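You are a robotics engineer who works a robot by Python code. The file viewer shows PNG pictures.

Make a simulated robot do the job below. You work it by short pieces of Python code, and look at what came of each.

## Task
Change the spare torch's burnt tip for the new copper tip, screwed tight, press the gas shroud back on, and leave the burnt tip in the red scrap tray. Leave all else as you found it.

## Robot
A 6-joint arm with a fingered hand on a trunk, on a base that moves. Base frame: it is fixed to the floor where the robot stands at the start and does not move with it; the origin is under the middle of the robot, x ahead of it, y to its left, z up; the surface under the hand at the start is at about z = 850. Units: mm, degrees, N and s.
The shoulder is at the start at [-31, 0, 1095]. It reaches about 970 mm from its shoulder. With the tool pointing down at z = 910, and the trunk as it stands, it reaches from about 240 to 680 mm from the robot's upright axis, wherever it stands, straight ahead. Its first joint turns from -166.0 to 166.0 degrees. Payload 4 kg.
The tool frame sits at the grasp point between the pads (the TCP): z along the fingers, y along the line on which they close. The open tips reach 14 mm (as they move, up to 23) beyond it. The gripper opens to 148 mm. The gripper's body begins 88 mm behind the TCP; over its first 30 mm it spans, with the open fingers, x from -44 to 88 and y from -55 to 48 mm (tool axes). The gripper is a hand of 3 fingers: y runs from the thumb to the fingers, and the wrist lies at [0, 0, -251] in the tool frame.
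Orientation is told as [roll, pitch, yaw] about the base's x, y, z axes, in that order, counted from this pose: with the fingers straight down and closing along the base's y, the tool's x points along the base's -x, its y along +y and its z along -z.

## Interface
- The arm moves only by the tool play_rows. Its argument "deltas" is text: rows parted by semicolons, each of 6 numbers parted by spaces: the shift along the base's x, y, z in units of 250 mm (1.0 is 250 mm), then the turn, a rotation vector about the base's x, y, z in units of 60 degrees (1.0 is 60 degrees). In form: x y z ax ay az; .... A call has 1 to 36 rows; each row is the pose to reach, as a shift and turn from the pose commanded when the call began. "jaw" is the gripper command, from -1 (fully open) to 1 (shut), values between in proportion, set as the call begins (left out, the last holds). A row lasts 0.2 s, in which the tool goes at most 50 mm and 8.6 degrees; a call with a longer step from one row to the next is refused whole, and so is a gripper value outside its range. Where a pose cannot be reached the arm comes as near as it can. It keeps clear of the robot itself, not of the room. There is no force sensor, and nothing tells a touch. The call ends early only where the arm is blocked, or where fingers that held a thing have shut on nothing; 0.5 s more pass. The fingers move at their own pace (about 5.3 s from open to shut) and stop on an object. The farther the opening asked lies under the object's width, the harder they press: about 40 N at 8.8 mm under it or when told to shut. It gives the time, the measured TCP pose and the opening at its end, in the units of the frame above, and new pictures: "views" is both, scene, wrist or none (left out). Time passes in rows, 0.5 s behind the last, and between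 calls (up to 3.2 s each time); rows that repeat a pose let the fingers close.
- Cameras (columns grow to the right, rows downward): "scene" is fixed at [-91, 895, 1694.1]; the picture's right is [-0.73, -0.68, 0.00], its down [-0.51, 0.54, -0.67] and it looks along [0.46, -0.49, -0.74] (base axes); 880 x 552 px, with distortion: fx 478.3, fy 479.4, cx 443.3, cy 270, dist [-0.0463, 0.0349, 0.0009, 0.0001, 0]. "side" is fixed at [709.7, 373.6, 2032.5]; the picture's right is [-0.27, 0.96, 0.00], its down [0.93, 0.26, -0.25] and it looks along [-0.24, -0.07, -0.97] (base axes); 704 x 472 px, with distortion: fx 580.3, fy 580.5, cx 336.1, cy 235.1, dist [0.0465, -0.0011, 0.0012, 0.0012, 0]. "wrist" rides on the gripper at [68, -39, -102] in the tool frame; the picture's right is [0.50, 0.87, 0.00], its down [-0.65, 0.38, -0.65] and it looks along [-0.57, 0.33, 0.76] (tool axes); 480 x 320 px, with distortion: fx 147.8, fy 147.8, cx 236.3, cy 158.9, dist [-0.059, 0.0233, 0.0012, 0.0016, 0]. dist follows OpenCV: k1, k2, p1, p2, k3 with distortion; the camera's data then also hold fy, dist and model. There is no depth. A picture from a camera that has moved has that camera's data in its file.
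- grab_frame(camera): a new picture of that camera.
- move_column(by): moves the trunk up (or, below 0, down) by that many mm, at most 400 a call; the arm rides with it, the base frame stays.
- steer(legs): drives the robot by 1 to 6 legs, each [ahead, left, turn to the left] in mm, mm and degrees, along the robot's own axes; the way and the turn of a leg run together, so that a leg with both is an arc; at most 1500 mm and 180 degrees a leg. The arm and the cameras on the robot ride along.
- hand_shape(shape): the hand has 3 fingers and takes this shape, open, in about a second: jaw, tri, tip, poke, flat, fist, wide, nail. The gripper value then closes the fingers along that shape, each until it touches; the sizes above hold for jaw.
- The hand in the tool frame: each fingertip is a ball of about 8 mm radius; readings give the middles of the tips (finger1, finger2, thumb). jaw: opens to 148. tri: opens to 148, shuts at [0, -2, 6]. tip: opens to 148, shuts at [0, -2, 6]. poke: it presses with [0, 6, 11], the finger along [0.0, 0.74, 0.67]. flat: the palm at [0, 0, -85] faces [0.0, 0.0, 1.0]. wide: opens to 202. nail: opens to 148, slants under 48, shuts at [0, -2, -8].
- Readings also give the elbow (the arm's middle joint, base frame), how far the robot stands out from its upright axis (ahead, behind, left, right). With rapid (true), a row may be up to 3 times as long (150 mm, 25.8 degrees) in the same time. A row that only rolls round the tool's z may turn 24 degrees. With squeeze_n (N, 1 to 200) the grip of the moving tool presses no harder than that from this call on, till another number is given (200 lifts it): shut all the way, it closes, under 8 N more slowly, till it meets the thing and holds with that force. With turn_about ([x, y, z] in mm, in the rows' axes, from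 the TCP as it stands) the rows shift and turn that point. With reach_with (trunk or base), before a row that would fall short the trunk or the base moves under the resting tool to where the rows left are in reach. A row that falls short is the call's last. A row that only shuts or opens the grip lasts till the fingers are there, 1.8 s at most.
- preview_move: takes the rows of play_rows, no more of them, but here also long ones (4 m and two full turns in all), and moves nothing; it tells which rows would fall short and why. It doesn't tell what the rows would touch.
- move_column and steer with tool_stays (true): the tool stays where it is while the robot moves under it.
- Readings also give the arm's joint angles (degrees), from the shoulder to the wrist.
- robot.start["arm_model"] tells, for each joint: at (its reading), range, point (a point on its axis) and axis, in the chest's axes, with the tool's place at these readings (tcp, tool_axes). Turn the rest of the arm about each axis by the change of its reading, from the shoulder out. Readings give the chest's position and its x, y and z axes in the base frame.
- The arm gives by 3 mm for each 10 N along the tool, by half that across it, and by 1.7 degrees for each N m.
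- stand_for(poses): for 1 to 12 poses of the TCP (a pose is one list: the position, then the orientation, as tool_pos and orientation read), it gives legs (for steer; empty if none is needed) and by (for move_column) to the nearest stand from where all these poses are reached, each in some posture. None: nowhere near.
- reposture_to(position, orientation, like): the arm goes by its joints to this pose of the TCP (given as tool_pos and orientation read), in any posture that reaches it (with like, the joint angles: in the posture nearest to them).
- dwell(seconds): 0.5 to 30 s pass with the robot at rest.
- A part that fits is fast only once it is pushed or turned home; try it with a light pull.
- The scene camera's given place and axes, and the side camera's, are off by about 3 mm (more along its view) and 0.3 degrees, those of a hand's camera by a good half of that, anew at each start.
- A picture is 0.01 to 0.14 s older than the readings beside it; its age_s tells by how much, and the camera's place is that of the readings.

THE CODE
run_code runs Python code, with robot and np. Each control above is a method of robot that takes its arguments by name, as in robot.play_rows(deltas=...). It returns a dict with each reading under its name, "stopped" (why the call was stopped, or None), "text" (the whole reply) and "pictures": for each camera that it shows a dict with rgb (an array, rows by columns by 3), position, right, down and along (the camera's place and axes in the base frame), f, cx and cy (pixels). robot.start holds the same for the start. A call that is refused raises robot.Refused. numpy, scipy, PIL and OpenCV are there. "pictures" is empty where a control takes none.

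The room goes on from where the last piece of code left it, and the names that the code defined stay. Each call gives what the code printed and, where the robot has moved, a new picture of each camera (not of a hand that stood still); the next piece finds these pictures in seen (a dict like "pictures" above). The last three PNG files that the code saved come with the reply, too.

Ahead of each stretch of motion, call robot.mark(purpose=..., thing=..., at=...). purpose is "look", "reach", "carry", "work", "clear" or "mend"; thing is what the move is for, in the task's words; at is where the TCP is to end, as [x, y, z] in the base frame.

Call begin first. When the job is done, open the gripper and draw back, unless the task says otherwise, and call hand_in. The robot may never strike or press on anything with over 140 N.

Request:
begin()

```text
The code runs in /workdir/runs/start0.
time: 0.0
tool_pos: [378.0, -141.4, 1193.6]
orientation: [-0.1, -0.1, 0.0]
gripper_width: 148.0
shape: jaw
fingertips: [[71.1, 41.0, 6.2], [-71.3, 41.2, 5.3], [0.9, -82.6, 5.8]]
joint angles: [22.1, -1.1, 0.0, 91.9, 3.4, 80.9, -112.4]
elbow: [54.4, -12.6, 1457.9]
trunk travel left (down, up): [-247.0, 70.0]
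robot x, y, heading: [-3.6, -0.5, 0.2]
stands out: [460.0, 294.0, 391.0, 260.0]
chest position: [-60.9, -0.7, 1100.7]
chest axes: [[0.9877, 0.0, -0.1561], [0.0, 1.0, 0.0], [0.1561, 0.0, 0.9877]]
at 0 s; pictures: scene, wrist, side
```

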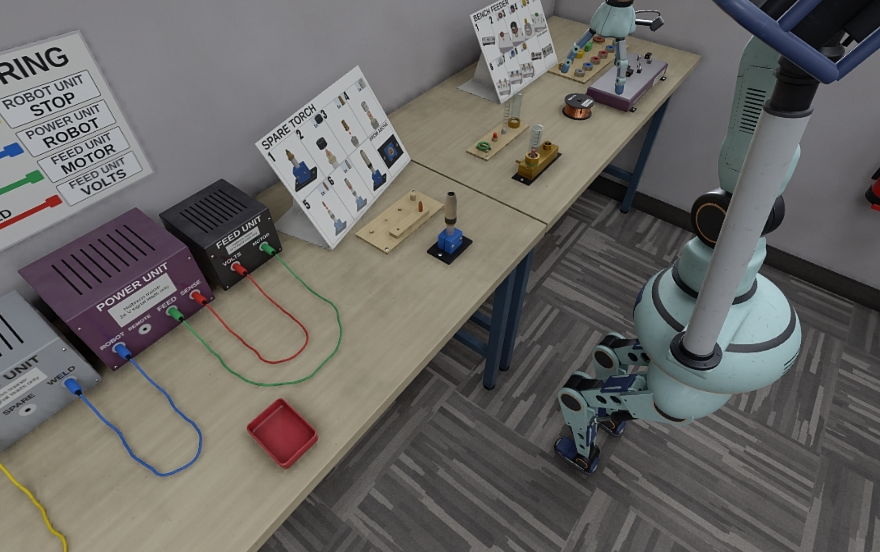

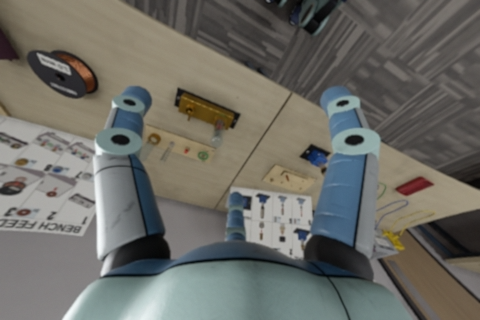

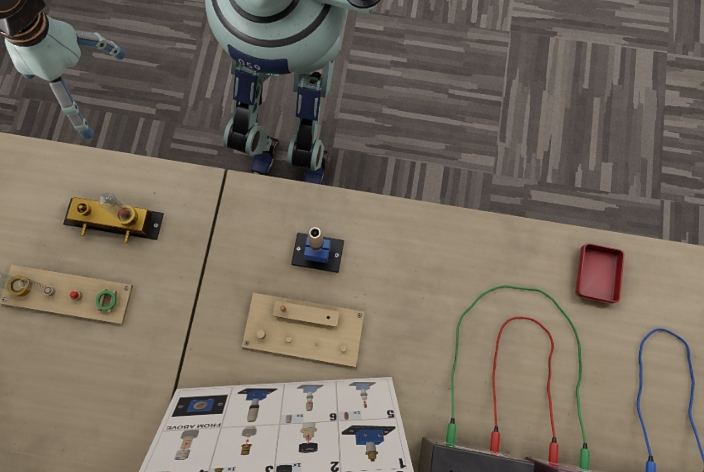

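```python
from PIL import Image
import cv2
print(robot.start.keys())
print(robot.start['text'])
print(robot.start['arm_model'])
P=robot.start['pictures']
for k,v in P.items():
    print(k,{a:b for a,b in v.items() if a!='rgb'})
def crop(pic,box,s,name):
    im=Image.fromarray(pic['rgb']).crop(box); im=im.resize((im.width*s,im.height*s),Image.LANCZOS); im.save(name)
crop(P['scene'],(245,55,425,255),6,'a.png')
crop(P['scene'],(345,170,495,280),8,'b.png')
crop(P['side'],(130,210,420,472),4,'c.png')
```

```text
dict_keys(['stopped', 'text', 'time', 'tool_pos', 'orientation', 'gripper_width', 'shape', 'fingertips', 'joint angles', 'elbow', 'trunk travel left (down, up)', 'robot x, y, heading', 'stands out', 'chest position', 'chest axes', 'pictures', 'arm_model'])
time: 0.0
tool_pos: [378.0, -141.4, 1193.6]
orientation: [-0.1, -0.1, 0.0]
gripper_width: 148.0
shape: jaw
fingertips: [[71.1, 41.0, 6.2], [-71.3, 41.2, 5.3], [0.9, -82.6, 5.8]]
joint angles: [22.1, -1.1, 0.0, 91.9, 3.4, 80.9, -112.4]
elbow: [54.4, -12.6, 1457.9]
trunk travel left (down, up): [-247.0, 70.0]
robot x, y, heading: [-3.6, -0.5, 0.2]
stands out: [460.0, 294.0, 391.0, 260.0]
chest position: [-60.9, -0.7, 1100.7]
chest axes: [[0.9877, 0.0, -0.1561], [0.0, 1.0, 0.0], [0.1561, 0.0, 0.9877]]
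{'at': [22.13, -1.09, 0.0, 91.87, 3.42, 80.88, -112.43], 'range': [[-164.0, 164.0], [-84.0, 118.0], [0.0, 0.0], [2.0, 147.0], [-164.0, 164.0], [-115.0, 115.0], [-172.0, 172.0]], 'point': [[30.0, 0.0, -167.5], [30.0, 0.0, 0.0], [28.0, 0.8, 112.3], [58.6, -11.6, 375.1], [161.5, -53.5, 411.6], [379.2, -142.0, 408.4], [390.2, -142.0, 339.3]], 'axis': [[0.0, 0.0, -1.0], [0.3767, 0.9263, 0.0], [0.0, 0.0, 0.0], [0.3767, 0.9263, 0.0], [0.9262, -0.3767, -0.0135], [0.3768, 0.9244, 0.0597], [0.1567, -0.0001, -0.9876]], 'slides': [False, False, False, False, False, False, False], 'tcp': [418.5, -142.0, 160.8], 'tool_axes': [[-0.9876, -0.0001, -0.1567], [-0.0001, 1.0, -0.0002], [0.1567, -0.0001, -0.9876]]}
scene {'position': array([ -91. ,  895. , 1694.1]), 'right': array([-0.7302, -0.6832,  0.    ]), 'down': array([-0.5053,  0.54  , -0.6731]), 'along': array([ 0.4599, -0.4915, -0.7396]), 'f': 478.3, 'cx': 443.3, 'cy': 270.0, 'fy': 479.4, 'dist': array([-0.0463,  0.0349,  0.0009,  0.0001,  0.    ]), 'model': 'radial', 'age_s': 0.101}
wrist {'position': array([ 309.4, -181.4, 1295.8]), 'right': array([-4.983e-01,  8.670e-01, -6.000e-04]), 'down': array([0.6564, 0.3777, 0.6531]), 'along': array([ 0.5665,  0.325 , -0.7573]), 'f': 147.8, 'cx': 236.3, 'cy': 158.9, 'fy': 147.8, 'dist': array([-0.059 ,  0.0233,  0.0012,  0.0016,  0.    ]), 'model': 'radial', 'age_s': 0.102}
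side {'position': array([ 709.7,  373.6, 2032.5]), 'right': array([-0.2692,  0.9631,  0.    ]), 'down': array([ 0.9326,  0.2607, -0.2494]), 'along': array([-0.2402, -0.0671, -0.9684]), 'f': 580.3, 'cx': 336.1, 'cy': 235.1, 'fy': 580.5, 'dist': array([ 0.0465, -0.0011,  0.0012,  0.0012,  0.    ]), 'model': 'radial', 'age_s': 0.102}
at 0 s; pictures: a.png, b.png, c.png
```

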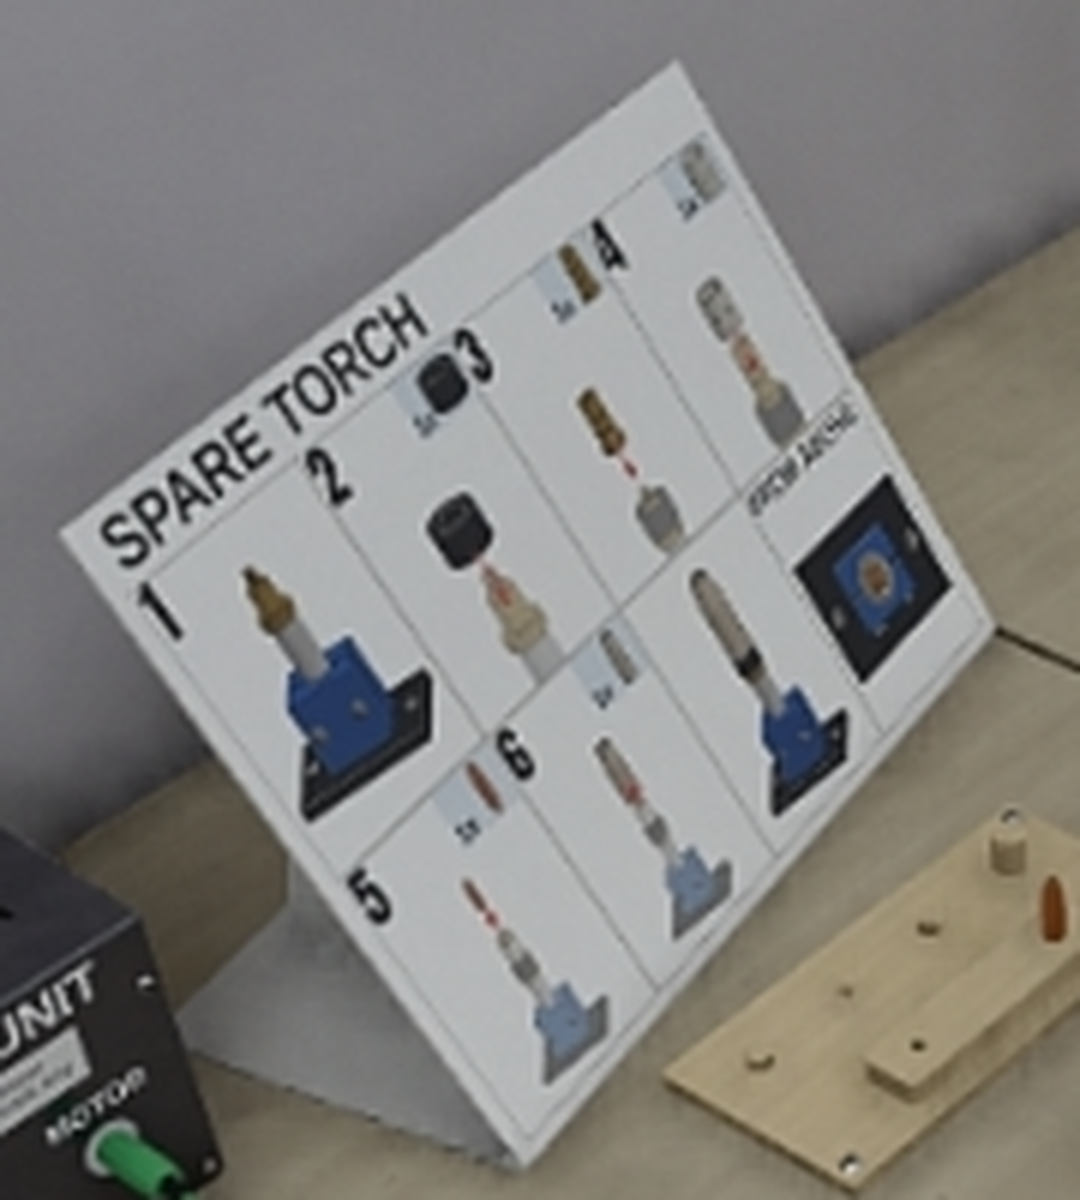

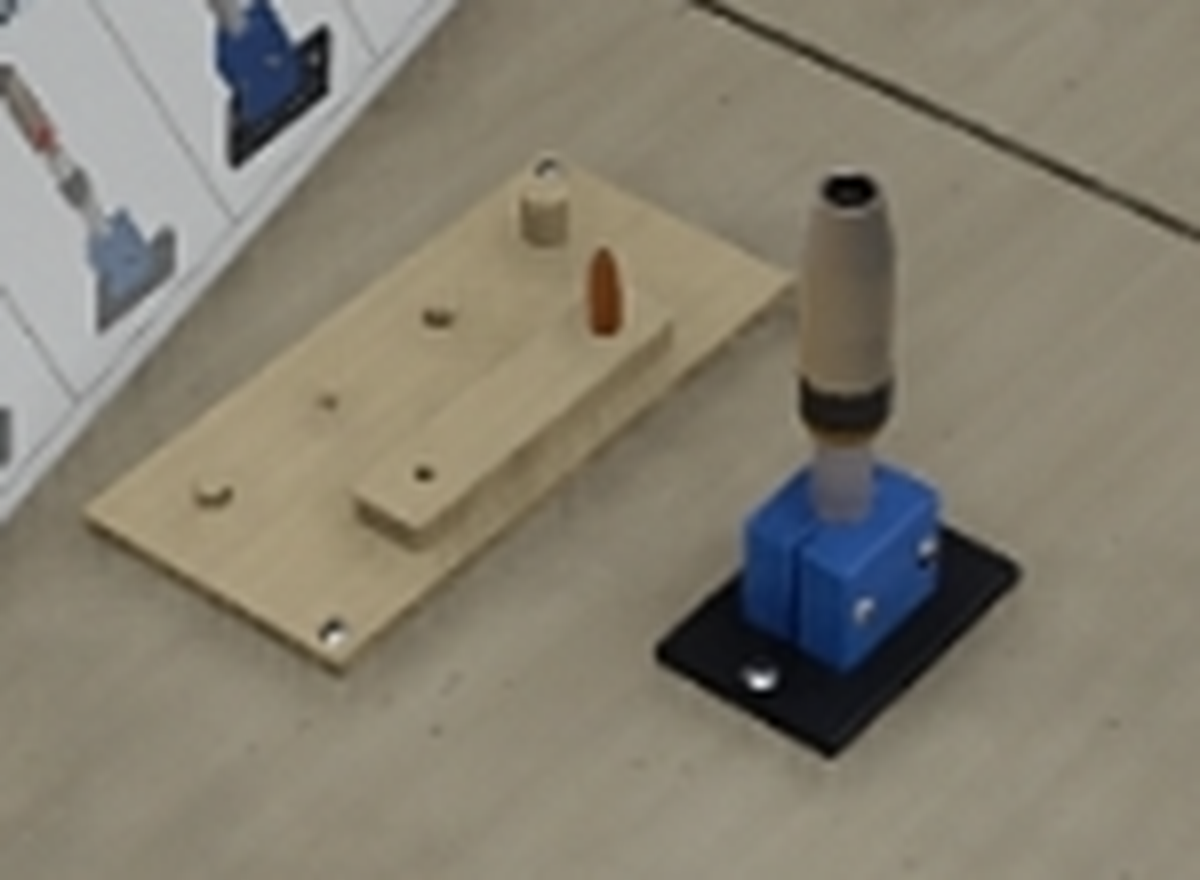

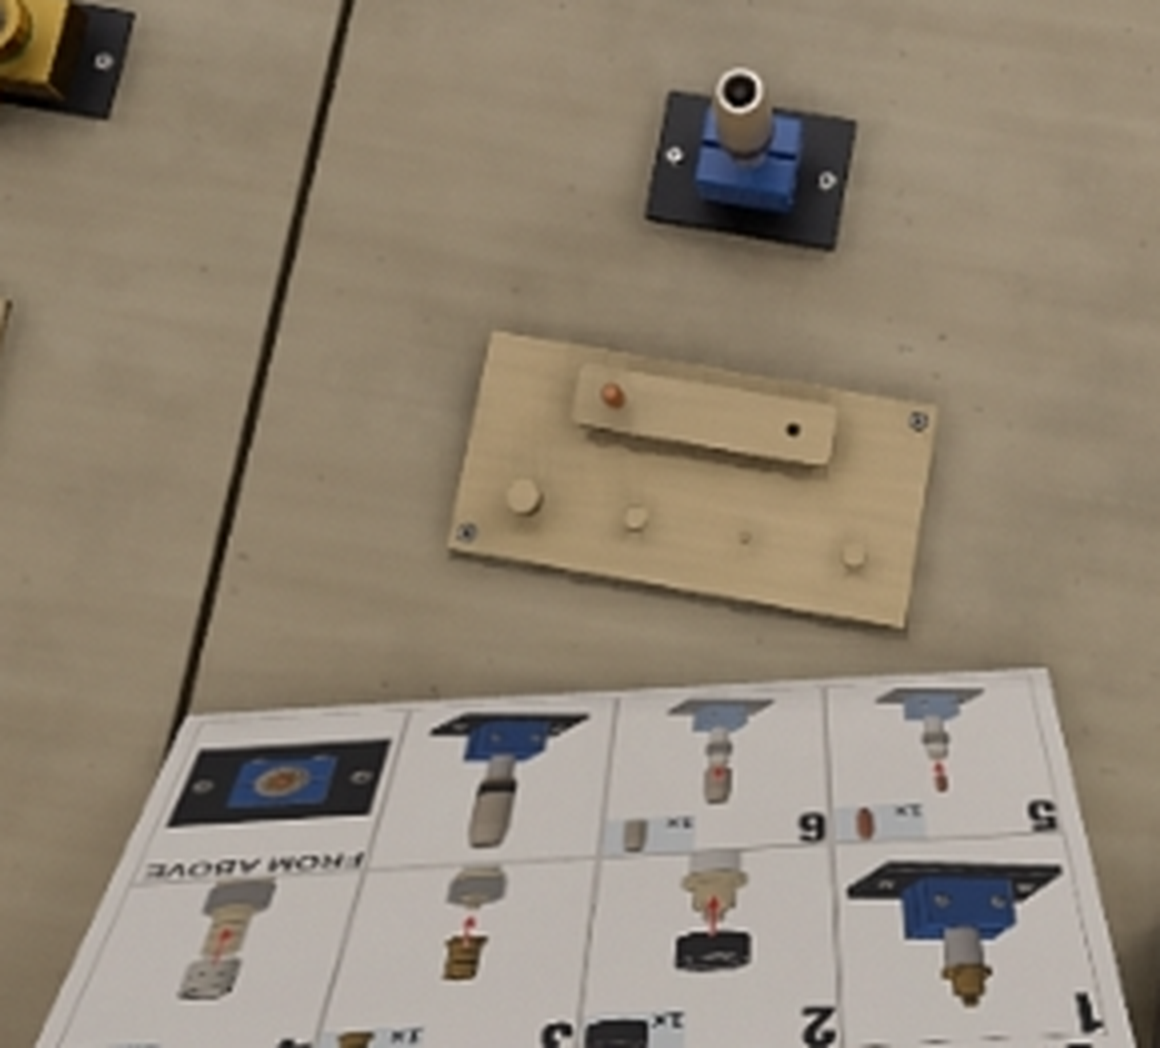

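```python
def avg(cam,n=8):
    fr=[robot.grab_frame(camera=cam) for i in range(n)]
    p=dict(fr[-1]['pictures'][cam])
    p['rgb']=np.mean([f['pictures'][cam]['rgb'].astype(float) for f in fr],0).round().astype(np.uint8)
    p['time']=fr[-1].get('time')
    return p
r=robot.grab_frame(camera='scene'); print(r['text'])
S=avg('scene'); D=avg('side')
print(S['time'],D['time'])
def Kof(p): return np.array([[p['f'],0,p['cx']],[0,p.get('fy',p['f']),p['cy']],[0,0,1.]])
def Rof(p):
    R=np.array([p['right'],p['down'],p['along']],float)
    u,s,vt=np.linalg.svd(R); return u@vt
def ray(p,uv):
    x=cv2.undistortPointsIter(np.array([[uv]],float),Kof(p),np.array(p['dist'],float),None,None,(3,100,1e-9))[0,0]
    d=Rof(p).T@np.array([x[0],x[1],1]); return np.array(p['position'],float),d/np.linalg.norm(d)
def proj(p,X):
    X=np.atleast_2d(np.array(X,float)); Xc=(X-p['position'])@Rof(p).T
    return cv2.projectPoints(Xc,np.zeros(3),np.zeros(3),Kof(p),np.array(p['dist'],float))[0][:,0]
def onz(p,uv,z):
    o,d=ray(p,uv); return o+d*(z-o[2])/d[2]
def tri(*obs):
    A=np.zeros((3,3));b=np.zeros(3);rs=[]
    for p,uv in obs:
        o,d=ray(p,uv);M=np.eye(3)-np.outer(d,d);A+=M;b+=M@o;rs.append((o,M))
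    X=np.linalg.solve(A,b); return X.round(1),[round(np.linalg.norm(M@(X-o)),1) for o,M in rs]
from PIL import ImageDraw
def zoom(pic,box,s,name,pts=None,step=10,gain=1.0):
    a=np.clip(pic['rgb'].astype(float)*gain,0,255).astype(np.uint8)
    im=Image.fromarray(a).crop(box); im=im.resize((im.width*s,im.height*s),Image.BICUBIC)
    d=ImageDraw.Draw(im)
    for x in range((box[0]//step+1)*step,box[2],step):
        X=(x-box[0]+.5)*s; d.line([X,0,X,8],fill='yellow'); d.text((X+2,8),str(x),fill='yellow')
    for y in range((box[1]//step+1)*step,box[3],step):
        Y=(y-box[1]+.5)*s; d.line([0,Y,8,Y],fill='yellow'); d.text((10,Y-5),str(y),fill='yellow')
    if pts is not None:
        for u,v in pts:
            X=(u-box[0]+.5)*s;Y=(v-box[1]+.5)*s; d.ellipse([X-1.5,Y-1.5,X+1.5,Y+1.5],fill=(0,255,0))
    im.save(name)
zoom(S,(400,180,485,270),12,'a.png')
zoom(D,(280,215,355,280),14,'b.png')
zoom(D,(235,285,370,372),8,'c.png')
```

```text
taken
None None
at 0 s; pictures: a.png, b.png, c.png
```

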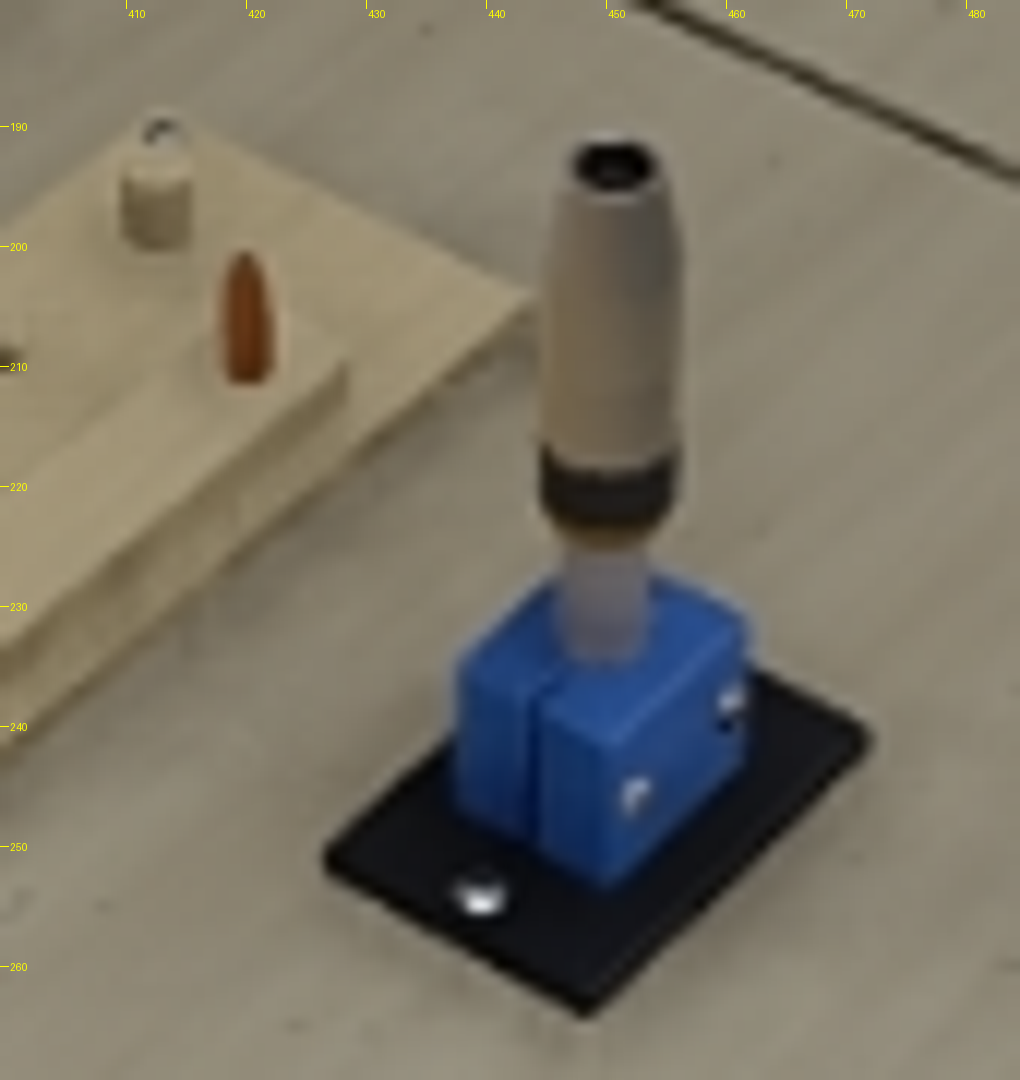

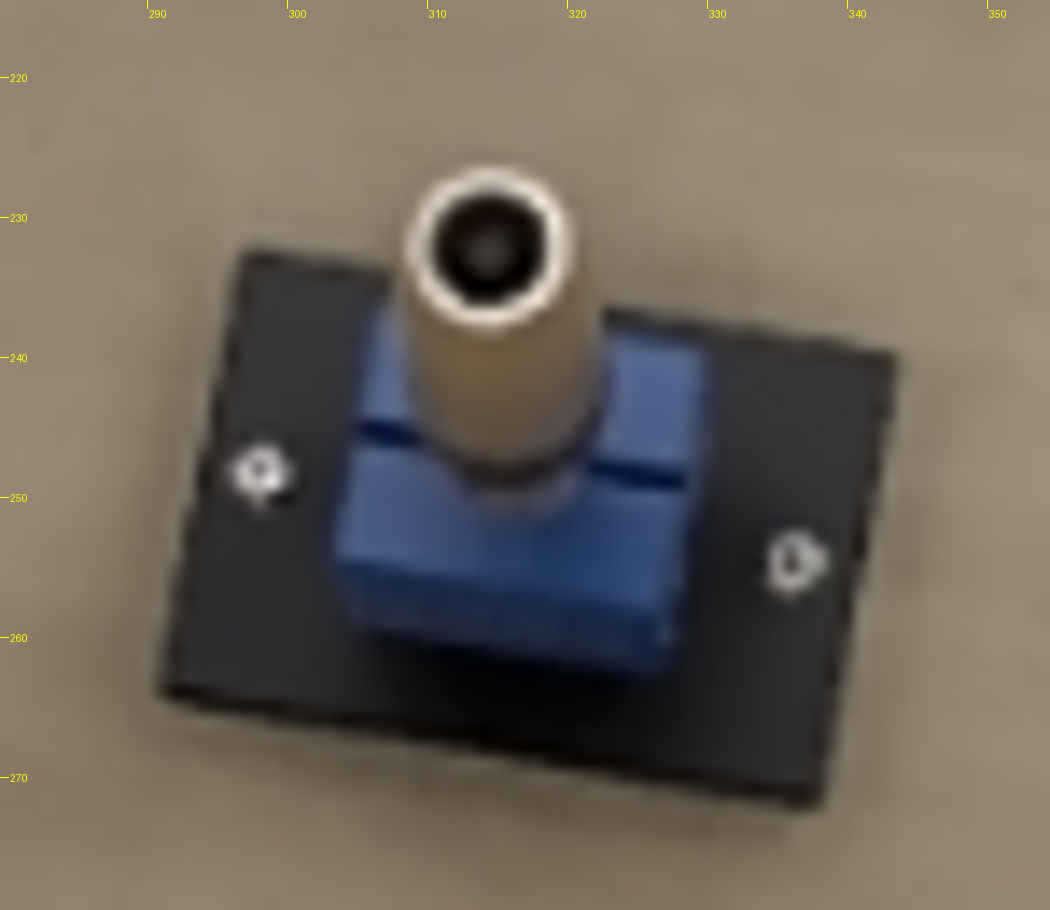

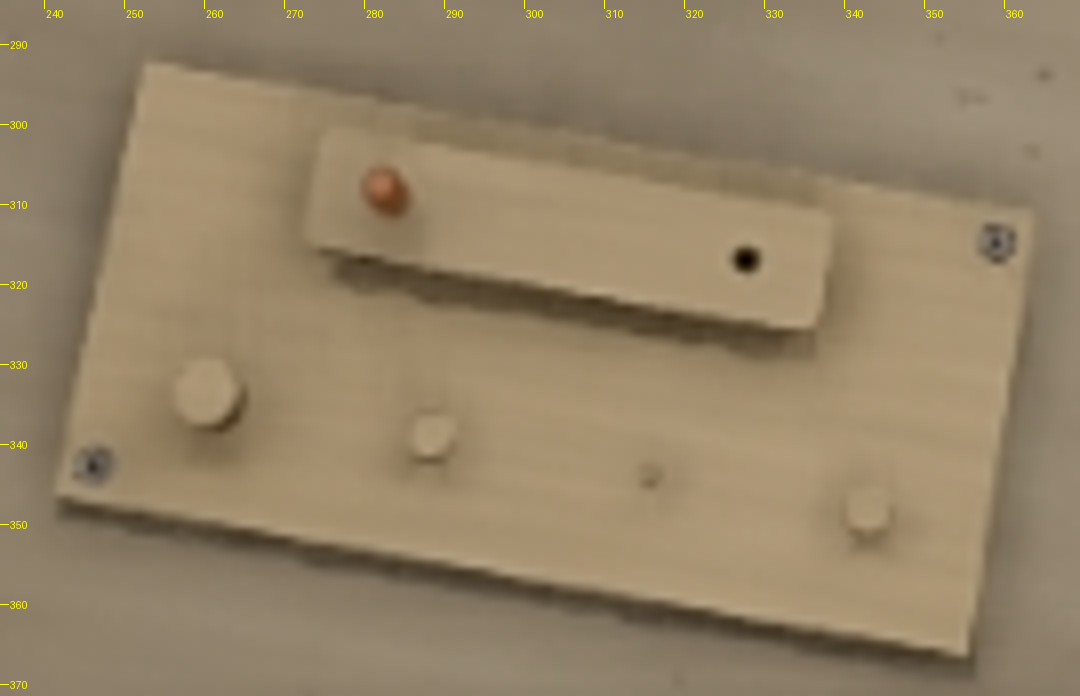

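```python
zoom(S,(350,180,450,260),11,'a.png')
zoom(S,(235,390,330,478),9,'b.png')
zoom(D,(565,235,640,312),9,'c.png')
print('shroud top',tri((S,(450.6,193.3)),(D,(314.4,232.2))))
print('screw L',tri((S,(439.5,253.7)),(D,(336.3,254.6))))
print('plate c',tri((S,(448.2,263)),(D,(343.5,239.8))),tri((S,(472.2,240.5)),(D,(296.5,232.1))),tri((S,(426.3,250.4)),(D,(338.2,271.4))))
print('tip top',tri((S,(419.9,200.8)),(D,(282,307.5))))
print('hole',tri((S,(397.5,228.7)),(D,(327.7,316.9))))
```

```text
shroud top (array([ 467.9,  268.2, 1025.6]), [np.float64(4.1), np.float64(4.1)])
screw L (array([463.6, 308.5, 867.5]), [np.float64(5.1), np.float64(5.1)])
plate c (array([429. , 314.5, 864.8]), [np.float64(5.4), np.float64(5.4)]) (array([439. , 215.6, 862.5]), [np.float64(5.4), np.float64(5.4)]) (array([495.8, 321.4, 865.9]), [np.float64(4.9), np.float64(4.9)])
tip top (array([601. , 237.3, 910.6]), [np.float64(4.0), np.float64(4.0)])
hole (array([591.7, 326.4, 880.1]), [np.float64(4.6), np.float64(4.6)])
at 0 s; pictures: a.png, b.png, c.png
```

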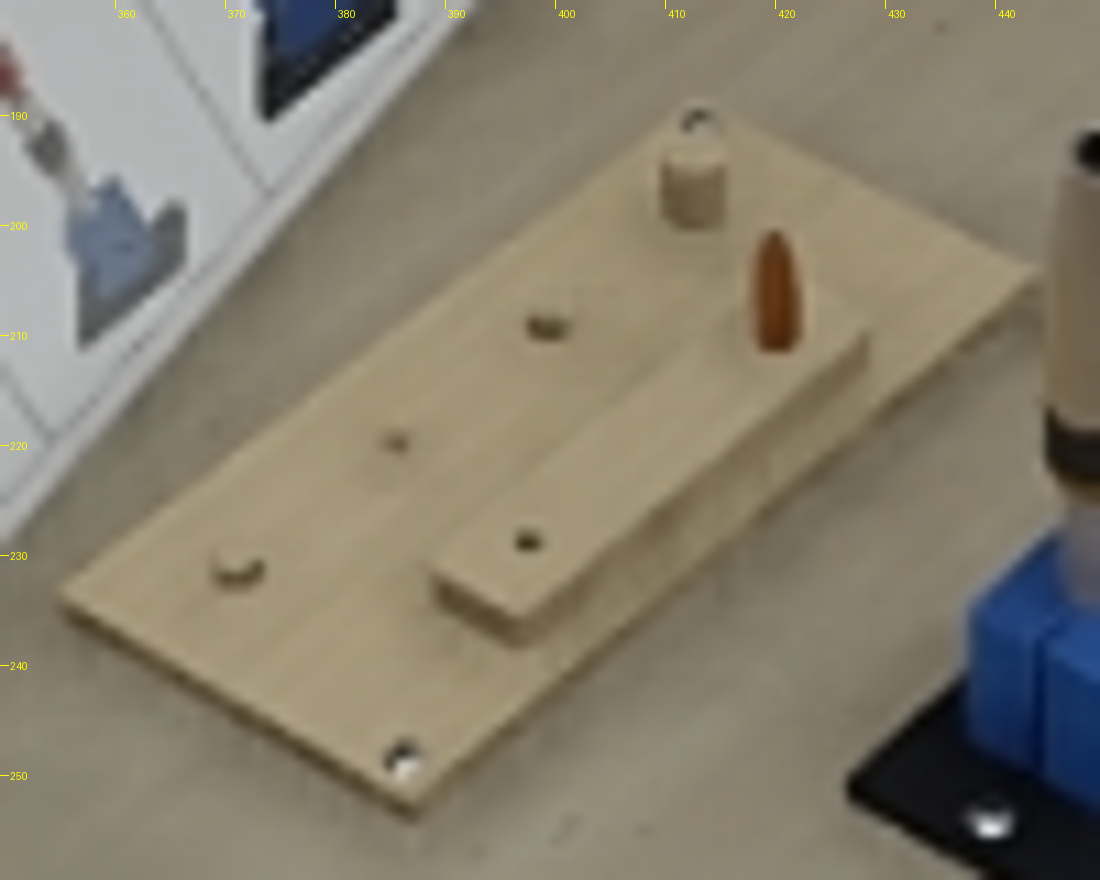

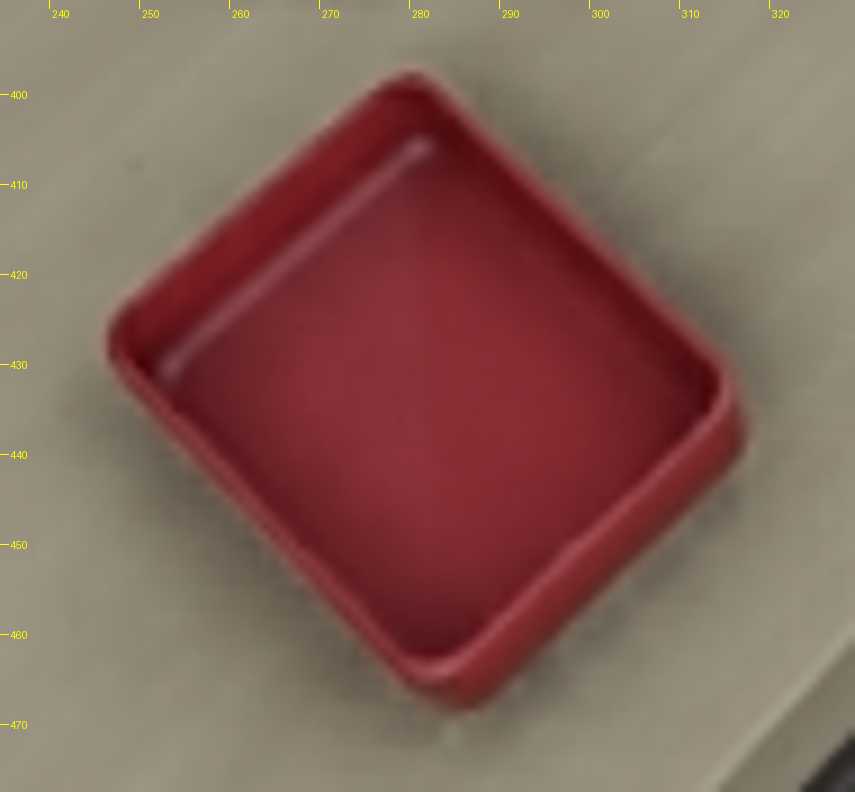

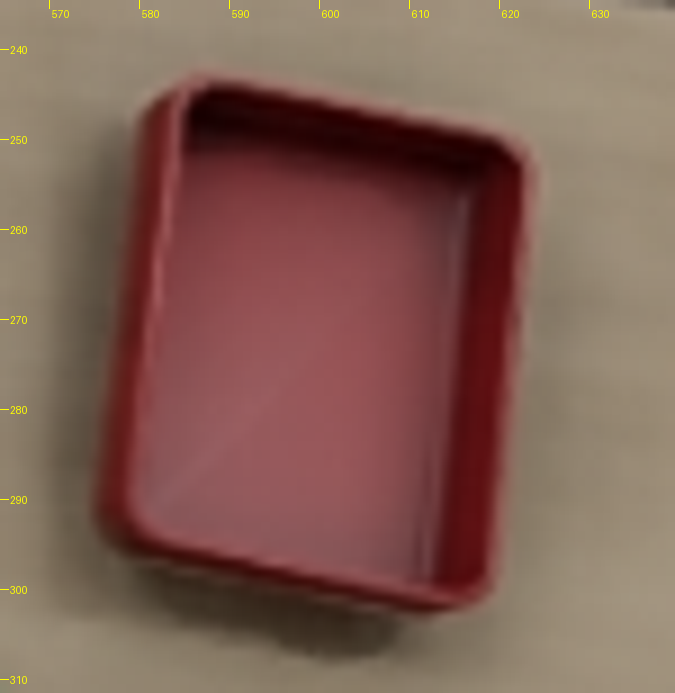

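```python
print('peg top',tri((S,(412.5,193.3)),(D,(260.1,333.2))))
print('tray',tri((S,(281.5,430.5)),(D,(601,272))))
for uv in [(0,134),(226,169),(500,212),(703,244)]: print('edge',onz(D,uv,855).round())
for uv in [(177,389),(391,377)]: print('card bottom',onz(D,uv,855).round())
poses=[[468,268,1100,0,0,0],[468,268,980,0,0,0],[601,237,900,0,0,0],[655,208,900,0,0,0],[655,208,980,0,0,0],[350,820,900,0,0,0]]
print(robot.stand_for(poses=poses)['text'])
print(robot.stand_for(poses=poses[:5])['text'])
W=avg('wrist')
zoom(W,(0,0,480,320),3,'a.png',step=20)
zoom(S,(540,0,700,120),7,'b.png')
zoom(D,(0,0,150,150),7,'c.png')
```

```text
peg top (array([658.2, 208.4, 887. ]), [np.float64(4.6), np.float64(4.6)])
tray (array([357.6, 826.7, 883.4]), [np.float64(5.1), np.float64(5.1)])
edge [ 396. -469.  855.]
edge [340.  24. 855.]
edge [276. 611. 855.]
edge [ 233. 1020.  855.]
card bottom [799.  76. 855.]
card bottom [666. 473. 855.]
legs: [[150.0, 300.0, 0.0]]
by: 0.0
legs: [[150.0, 300.0, 0.0]]
by: 0.0
at 0 s; pictures: scene, wrist, side, a.png, b.png, c.png
```

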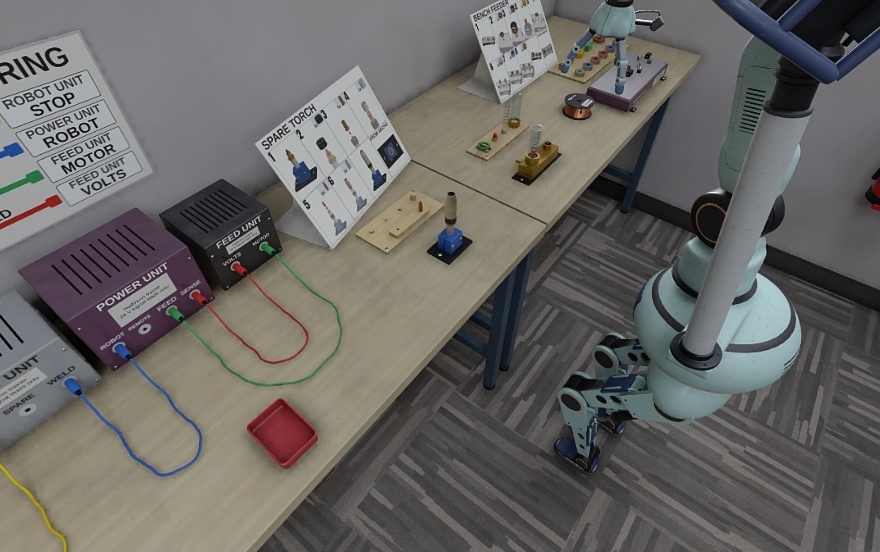

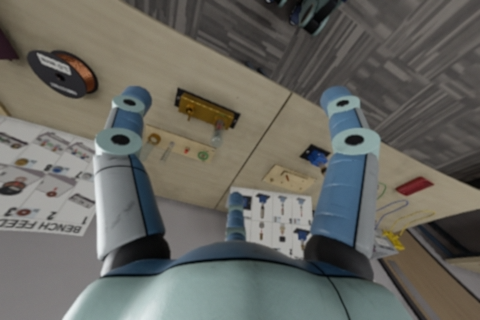

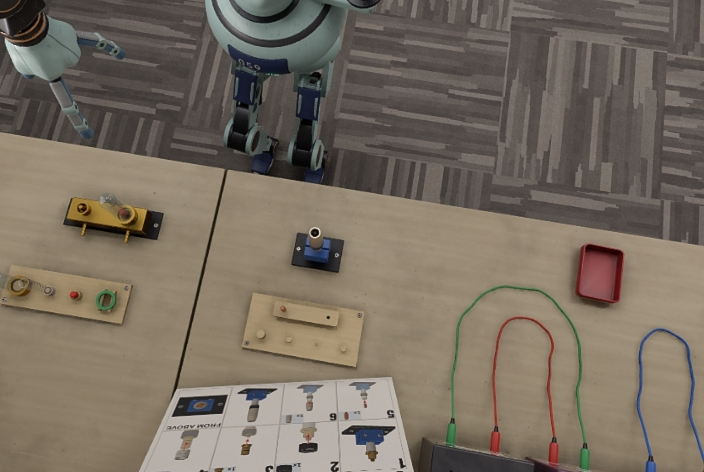

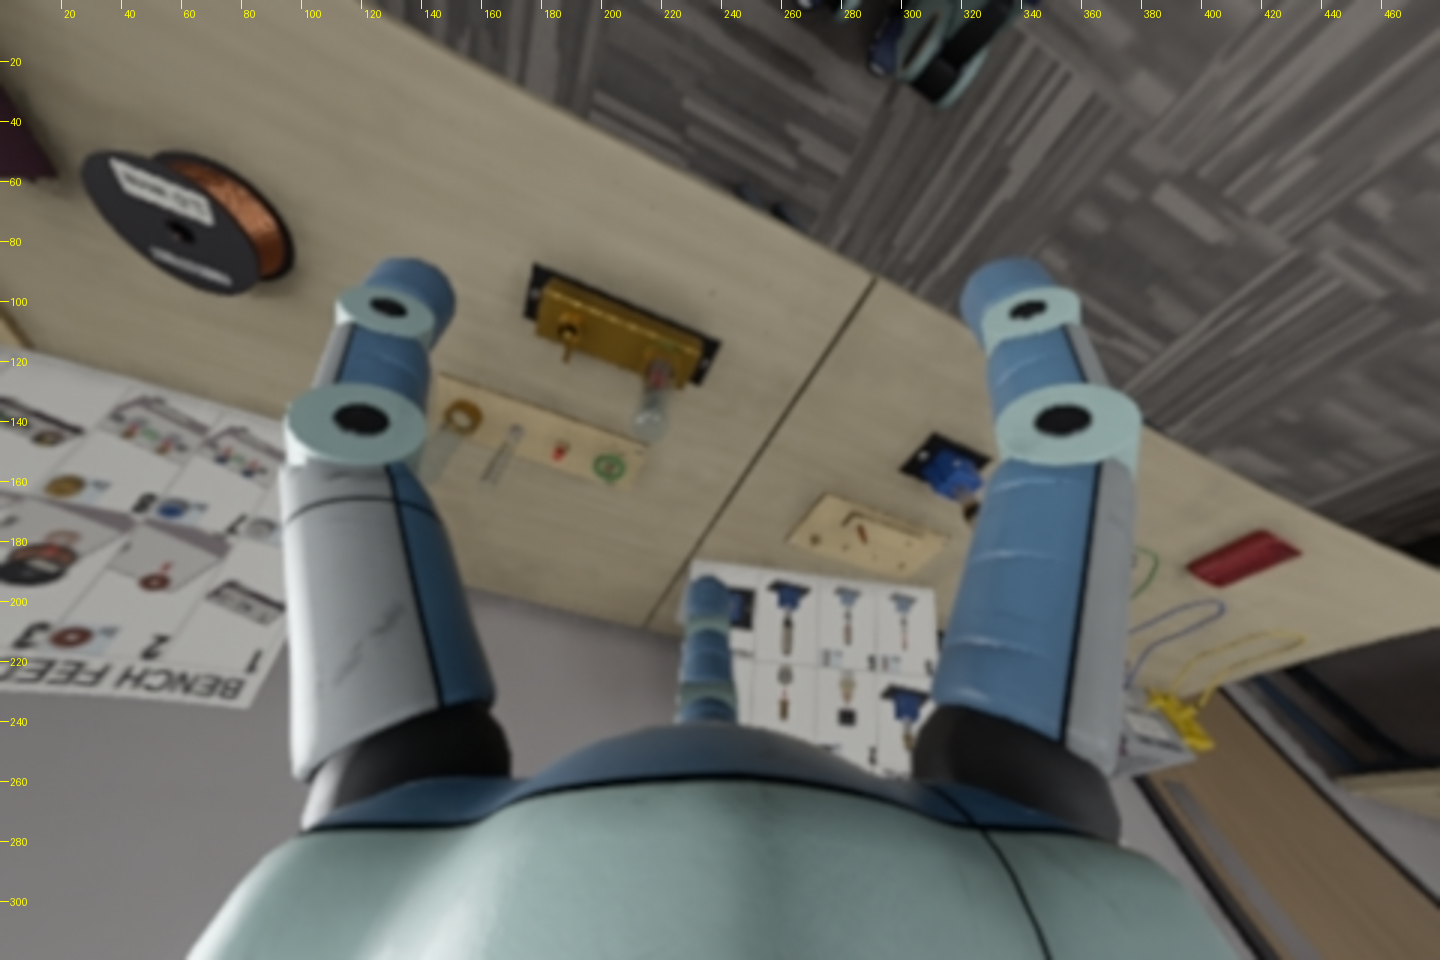

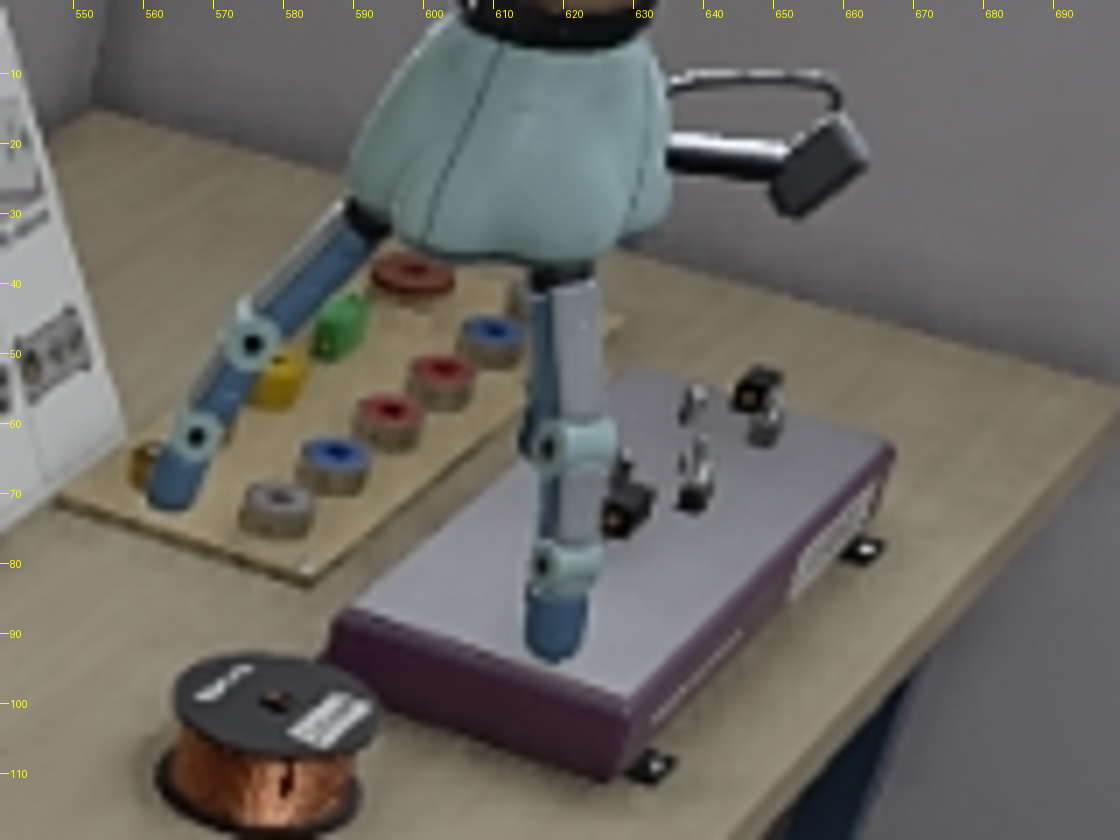

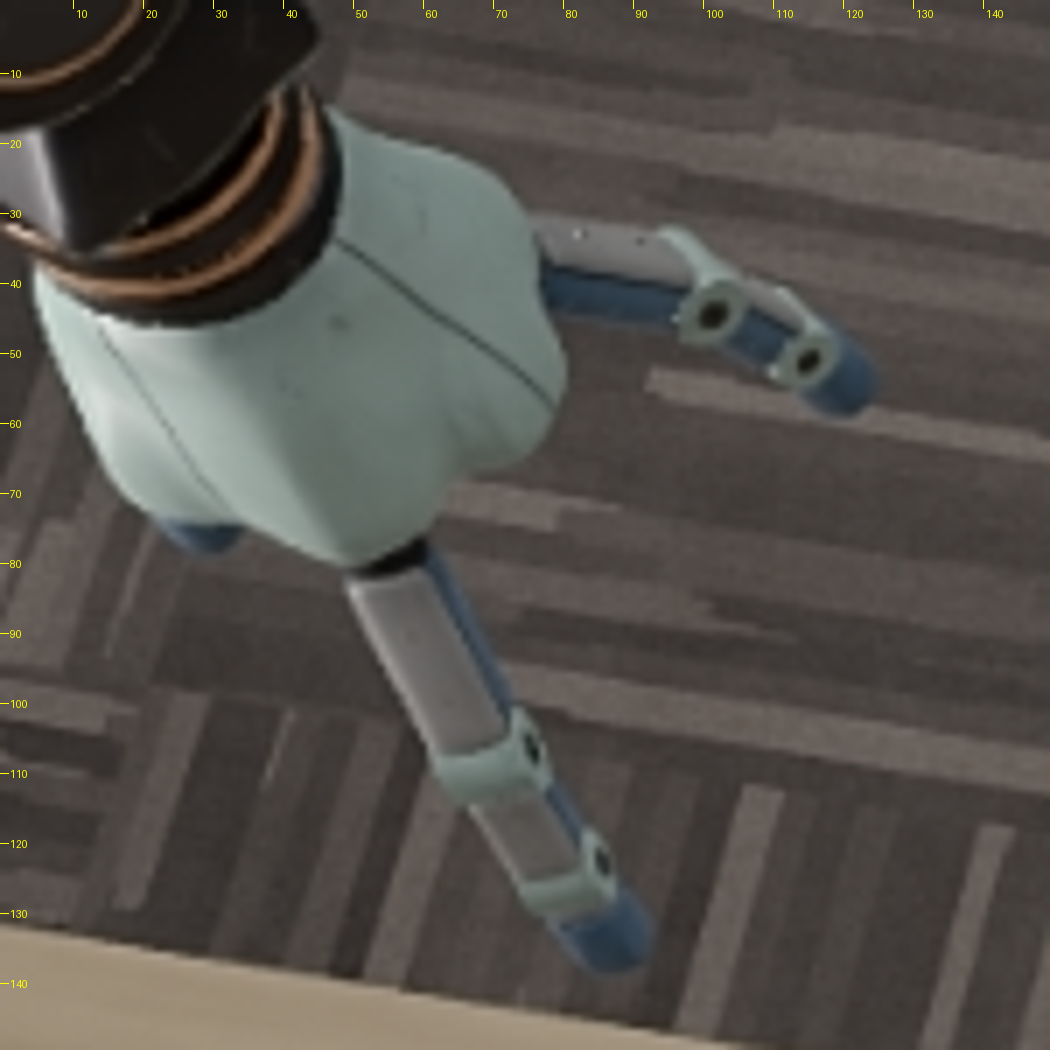

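```python
from scipy.spatial.transform import Rotation as Rot
from scipy.optimize import least_squares
np.set_printoptions(suppress=True,precision=2,linewidth=160)
print('knee',tri((S,(572,398)),(D,(310,153))))
for z in (600,700,800,900): print('belly',onz(D,(275,73),z).round())
print('card top',tri((S,(334,248)),(D,(391,377))),tri((S,(411,160)),(D,(177,389))))
AM=robot.start['arm_model']
R0=np.diag([-1.,1,-1])
def Rtool(o): return Rot.from_euler('xyz',o,degrees=True).as_matrix()@R0
def fk(q,cp,ca):
    p=np.array(AM['tcp'],float);R=np.array(AM['tool_axes']).T
    for i in range(6,-1,-1):
        a=np.array(AM['axis'][i],float)
        if not a.any(): continue
        M=Rot.from_rotvec(a/np.linalg.norm(a)*np.radians(q[i]-AM['at'][i])).as_matrix();c=np.array(AM['point'][i])
        p=M@(p-c)+c;R=M@R
    C=np.array(ca).T
    return C@p+cp,C@R
def ik(pos,o,cp,ca,q0):
    def f(x):
        q=np.insert(x,2,0);p,R=fk(q,cp,ca)
        return np.r_[p-pos,200*Rot.from_matrix(R@Rtool(o).T).as_rotvec()]
    s=least_squares(f,np.delete(q0,2)); return np.insert(s.x,2,0),np.abs(s.fun).max()
st=robot.start
for b in [(60,330),(90,330)]:
    cp=np.array(st['chest position'])+[b[0],b[1],0]
    for p in poses: print(b,p[:3],*ik(p[:3],[0,0,-90],cp,st['chest axes'],[0,10,0,90,0,70,0]))
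```

```text
knee (array([ 82.5, 123.7, 380.8]), [np.float64(13.8), np.float64(13.8)])
belly [-42. -10. 600.]
belly [ 11.  17. 700.]
belly [ 63.  43. 800.]
belly [116.  70. 900.]
card top (array([667. , 473.6, 867.3]), [np.float64(1.8), np.float64(1.8)]) (array([800.4,  80. , 860.1]), [np.float64(2.7), np.float64(2.7)])
(60, 330) [468, 268, 1100] [  8.85   2.62   0.   102.29   1.5   66.23  -9.35] 1.6825651982799172e-11
(60, 330) [468, 268, 980] [  8.45  10.9    0.   112.58   1.78  47.66  -9.55] 2.2737367544323206e-13
(60, 330) [601, 237, 900] [  9.42  35.12   0.    85.09   1.88  50.94 -10.49] 3.410605131648481e-13
(60, 330) [655, 208, 900] [ 11.25  43.82   0.    67.81   2.02  59.58 -12.14] 2.05773176276125e-11
(60, 330) [655, 208, 980] [ 11.48  38.76   0.    63.7    1.91  68.76 -12.03] 1.7053025658242404e-12
(60, 330) [350, 820, 900] [-57.82  40.05   0.    83.26  -9.62  52.28  63.42] 1.1368683772161603e-13
(90, 330) [468, 268, 1100] [  9.55  -1.67   0.   107.87   1.64  64.95 -10.13] 1.2573764252010733e-10
(90, 330) [468, 268, 980] [  9.1    7.2    0.   118.31   1.98  45.64 -10.37] 5.684341886080802e-14
(90, 330) [601, 237, 900] [  9.94  31.33   0.    92.62   2.1   47.23 -11.25] 1.1368683772161603e-13
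(90, 330) [655, 208, 900] [ 11.81  39.22   0.    77.06   2.23  54.95 -12.95] 1.9326762412674725e-12
(90, 330) [655, 208, 980] [ 12.06  33.64   0.    73.34   2.07  64.25 -12.82] 2.2737367544323206e-13
(90, 330) [350, 820, 900] [-60.36  38.27   0.    87.46 -10.17  50.25  66.6 ] 2.2737367544323206e-13
at 0 s; pictures: none, as the robot has not moved
```

```python
robot.mark(purpose="reach",thing="gas shroud",at=[448,189,1194])
r=robot.steer(legs=[[70,330,0]])
print(r['text'])
LOG=[dict(r=robot.start,S=S,D=D,W=W)]
def snap(r,n=6):
    e=dict(r=r,S=avg('scene',n),D=avg('side',n),W=avg('wrist',n)); LOG.append(e); print('snap',len(LOG)-1); return e
e=snap(r)
zoom(e['W'],(0,0,480,320),3,'a.png',step=20)
print(e['W']['position'])
```

```text
time: 3.3
tool_pos: [446.3, 183.0, 1194.8]
orientation: [-0.1, 0.0, -0.3]
gripper_width: 148.0
shape: jaw
fingertips: [[71.1, 41.0, 6.2], [-71.3, 41.2, 5.3], [0.9, -82.6, 5.8]]
joint angles: [22.1, -1.1, 0.0, 91.9, 3.4, 80.9, -112.4]
elbow: [125.8, 316.4, 1461.0]
trunk travel left (down, up): [-247.0, 70.0]
robot x, y, heading: [70.3, 320.8, -0.4]
stands out: [460.0, 294.0, 392.0, 260.0]
chest position: [9.7, 329.2, 1100.0]
chest axes: [[0.9877, -0.0072, -0.1561], [0.0071, 1.0, -0.0009], [0.1561, -0.0002, 0.9877]]
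snap 1
[ 379.8  144.5 1296.5]
at 3 s; pictures: scene, wrist, side, a.png
```

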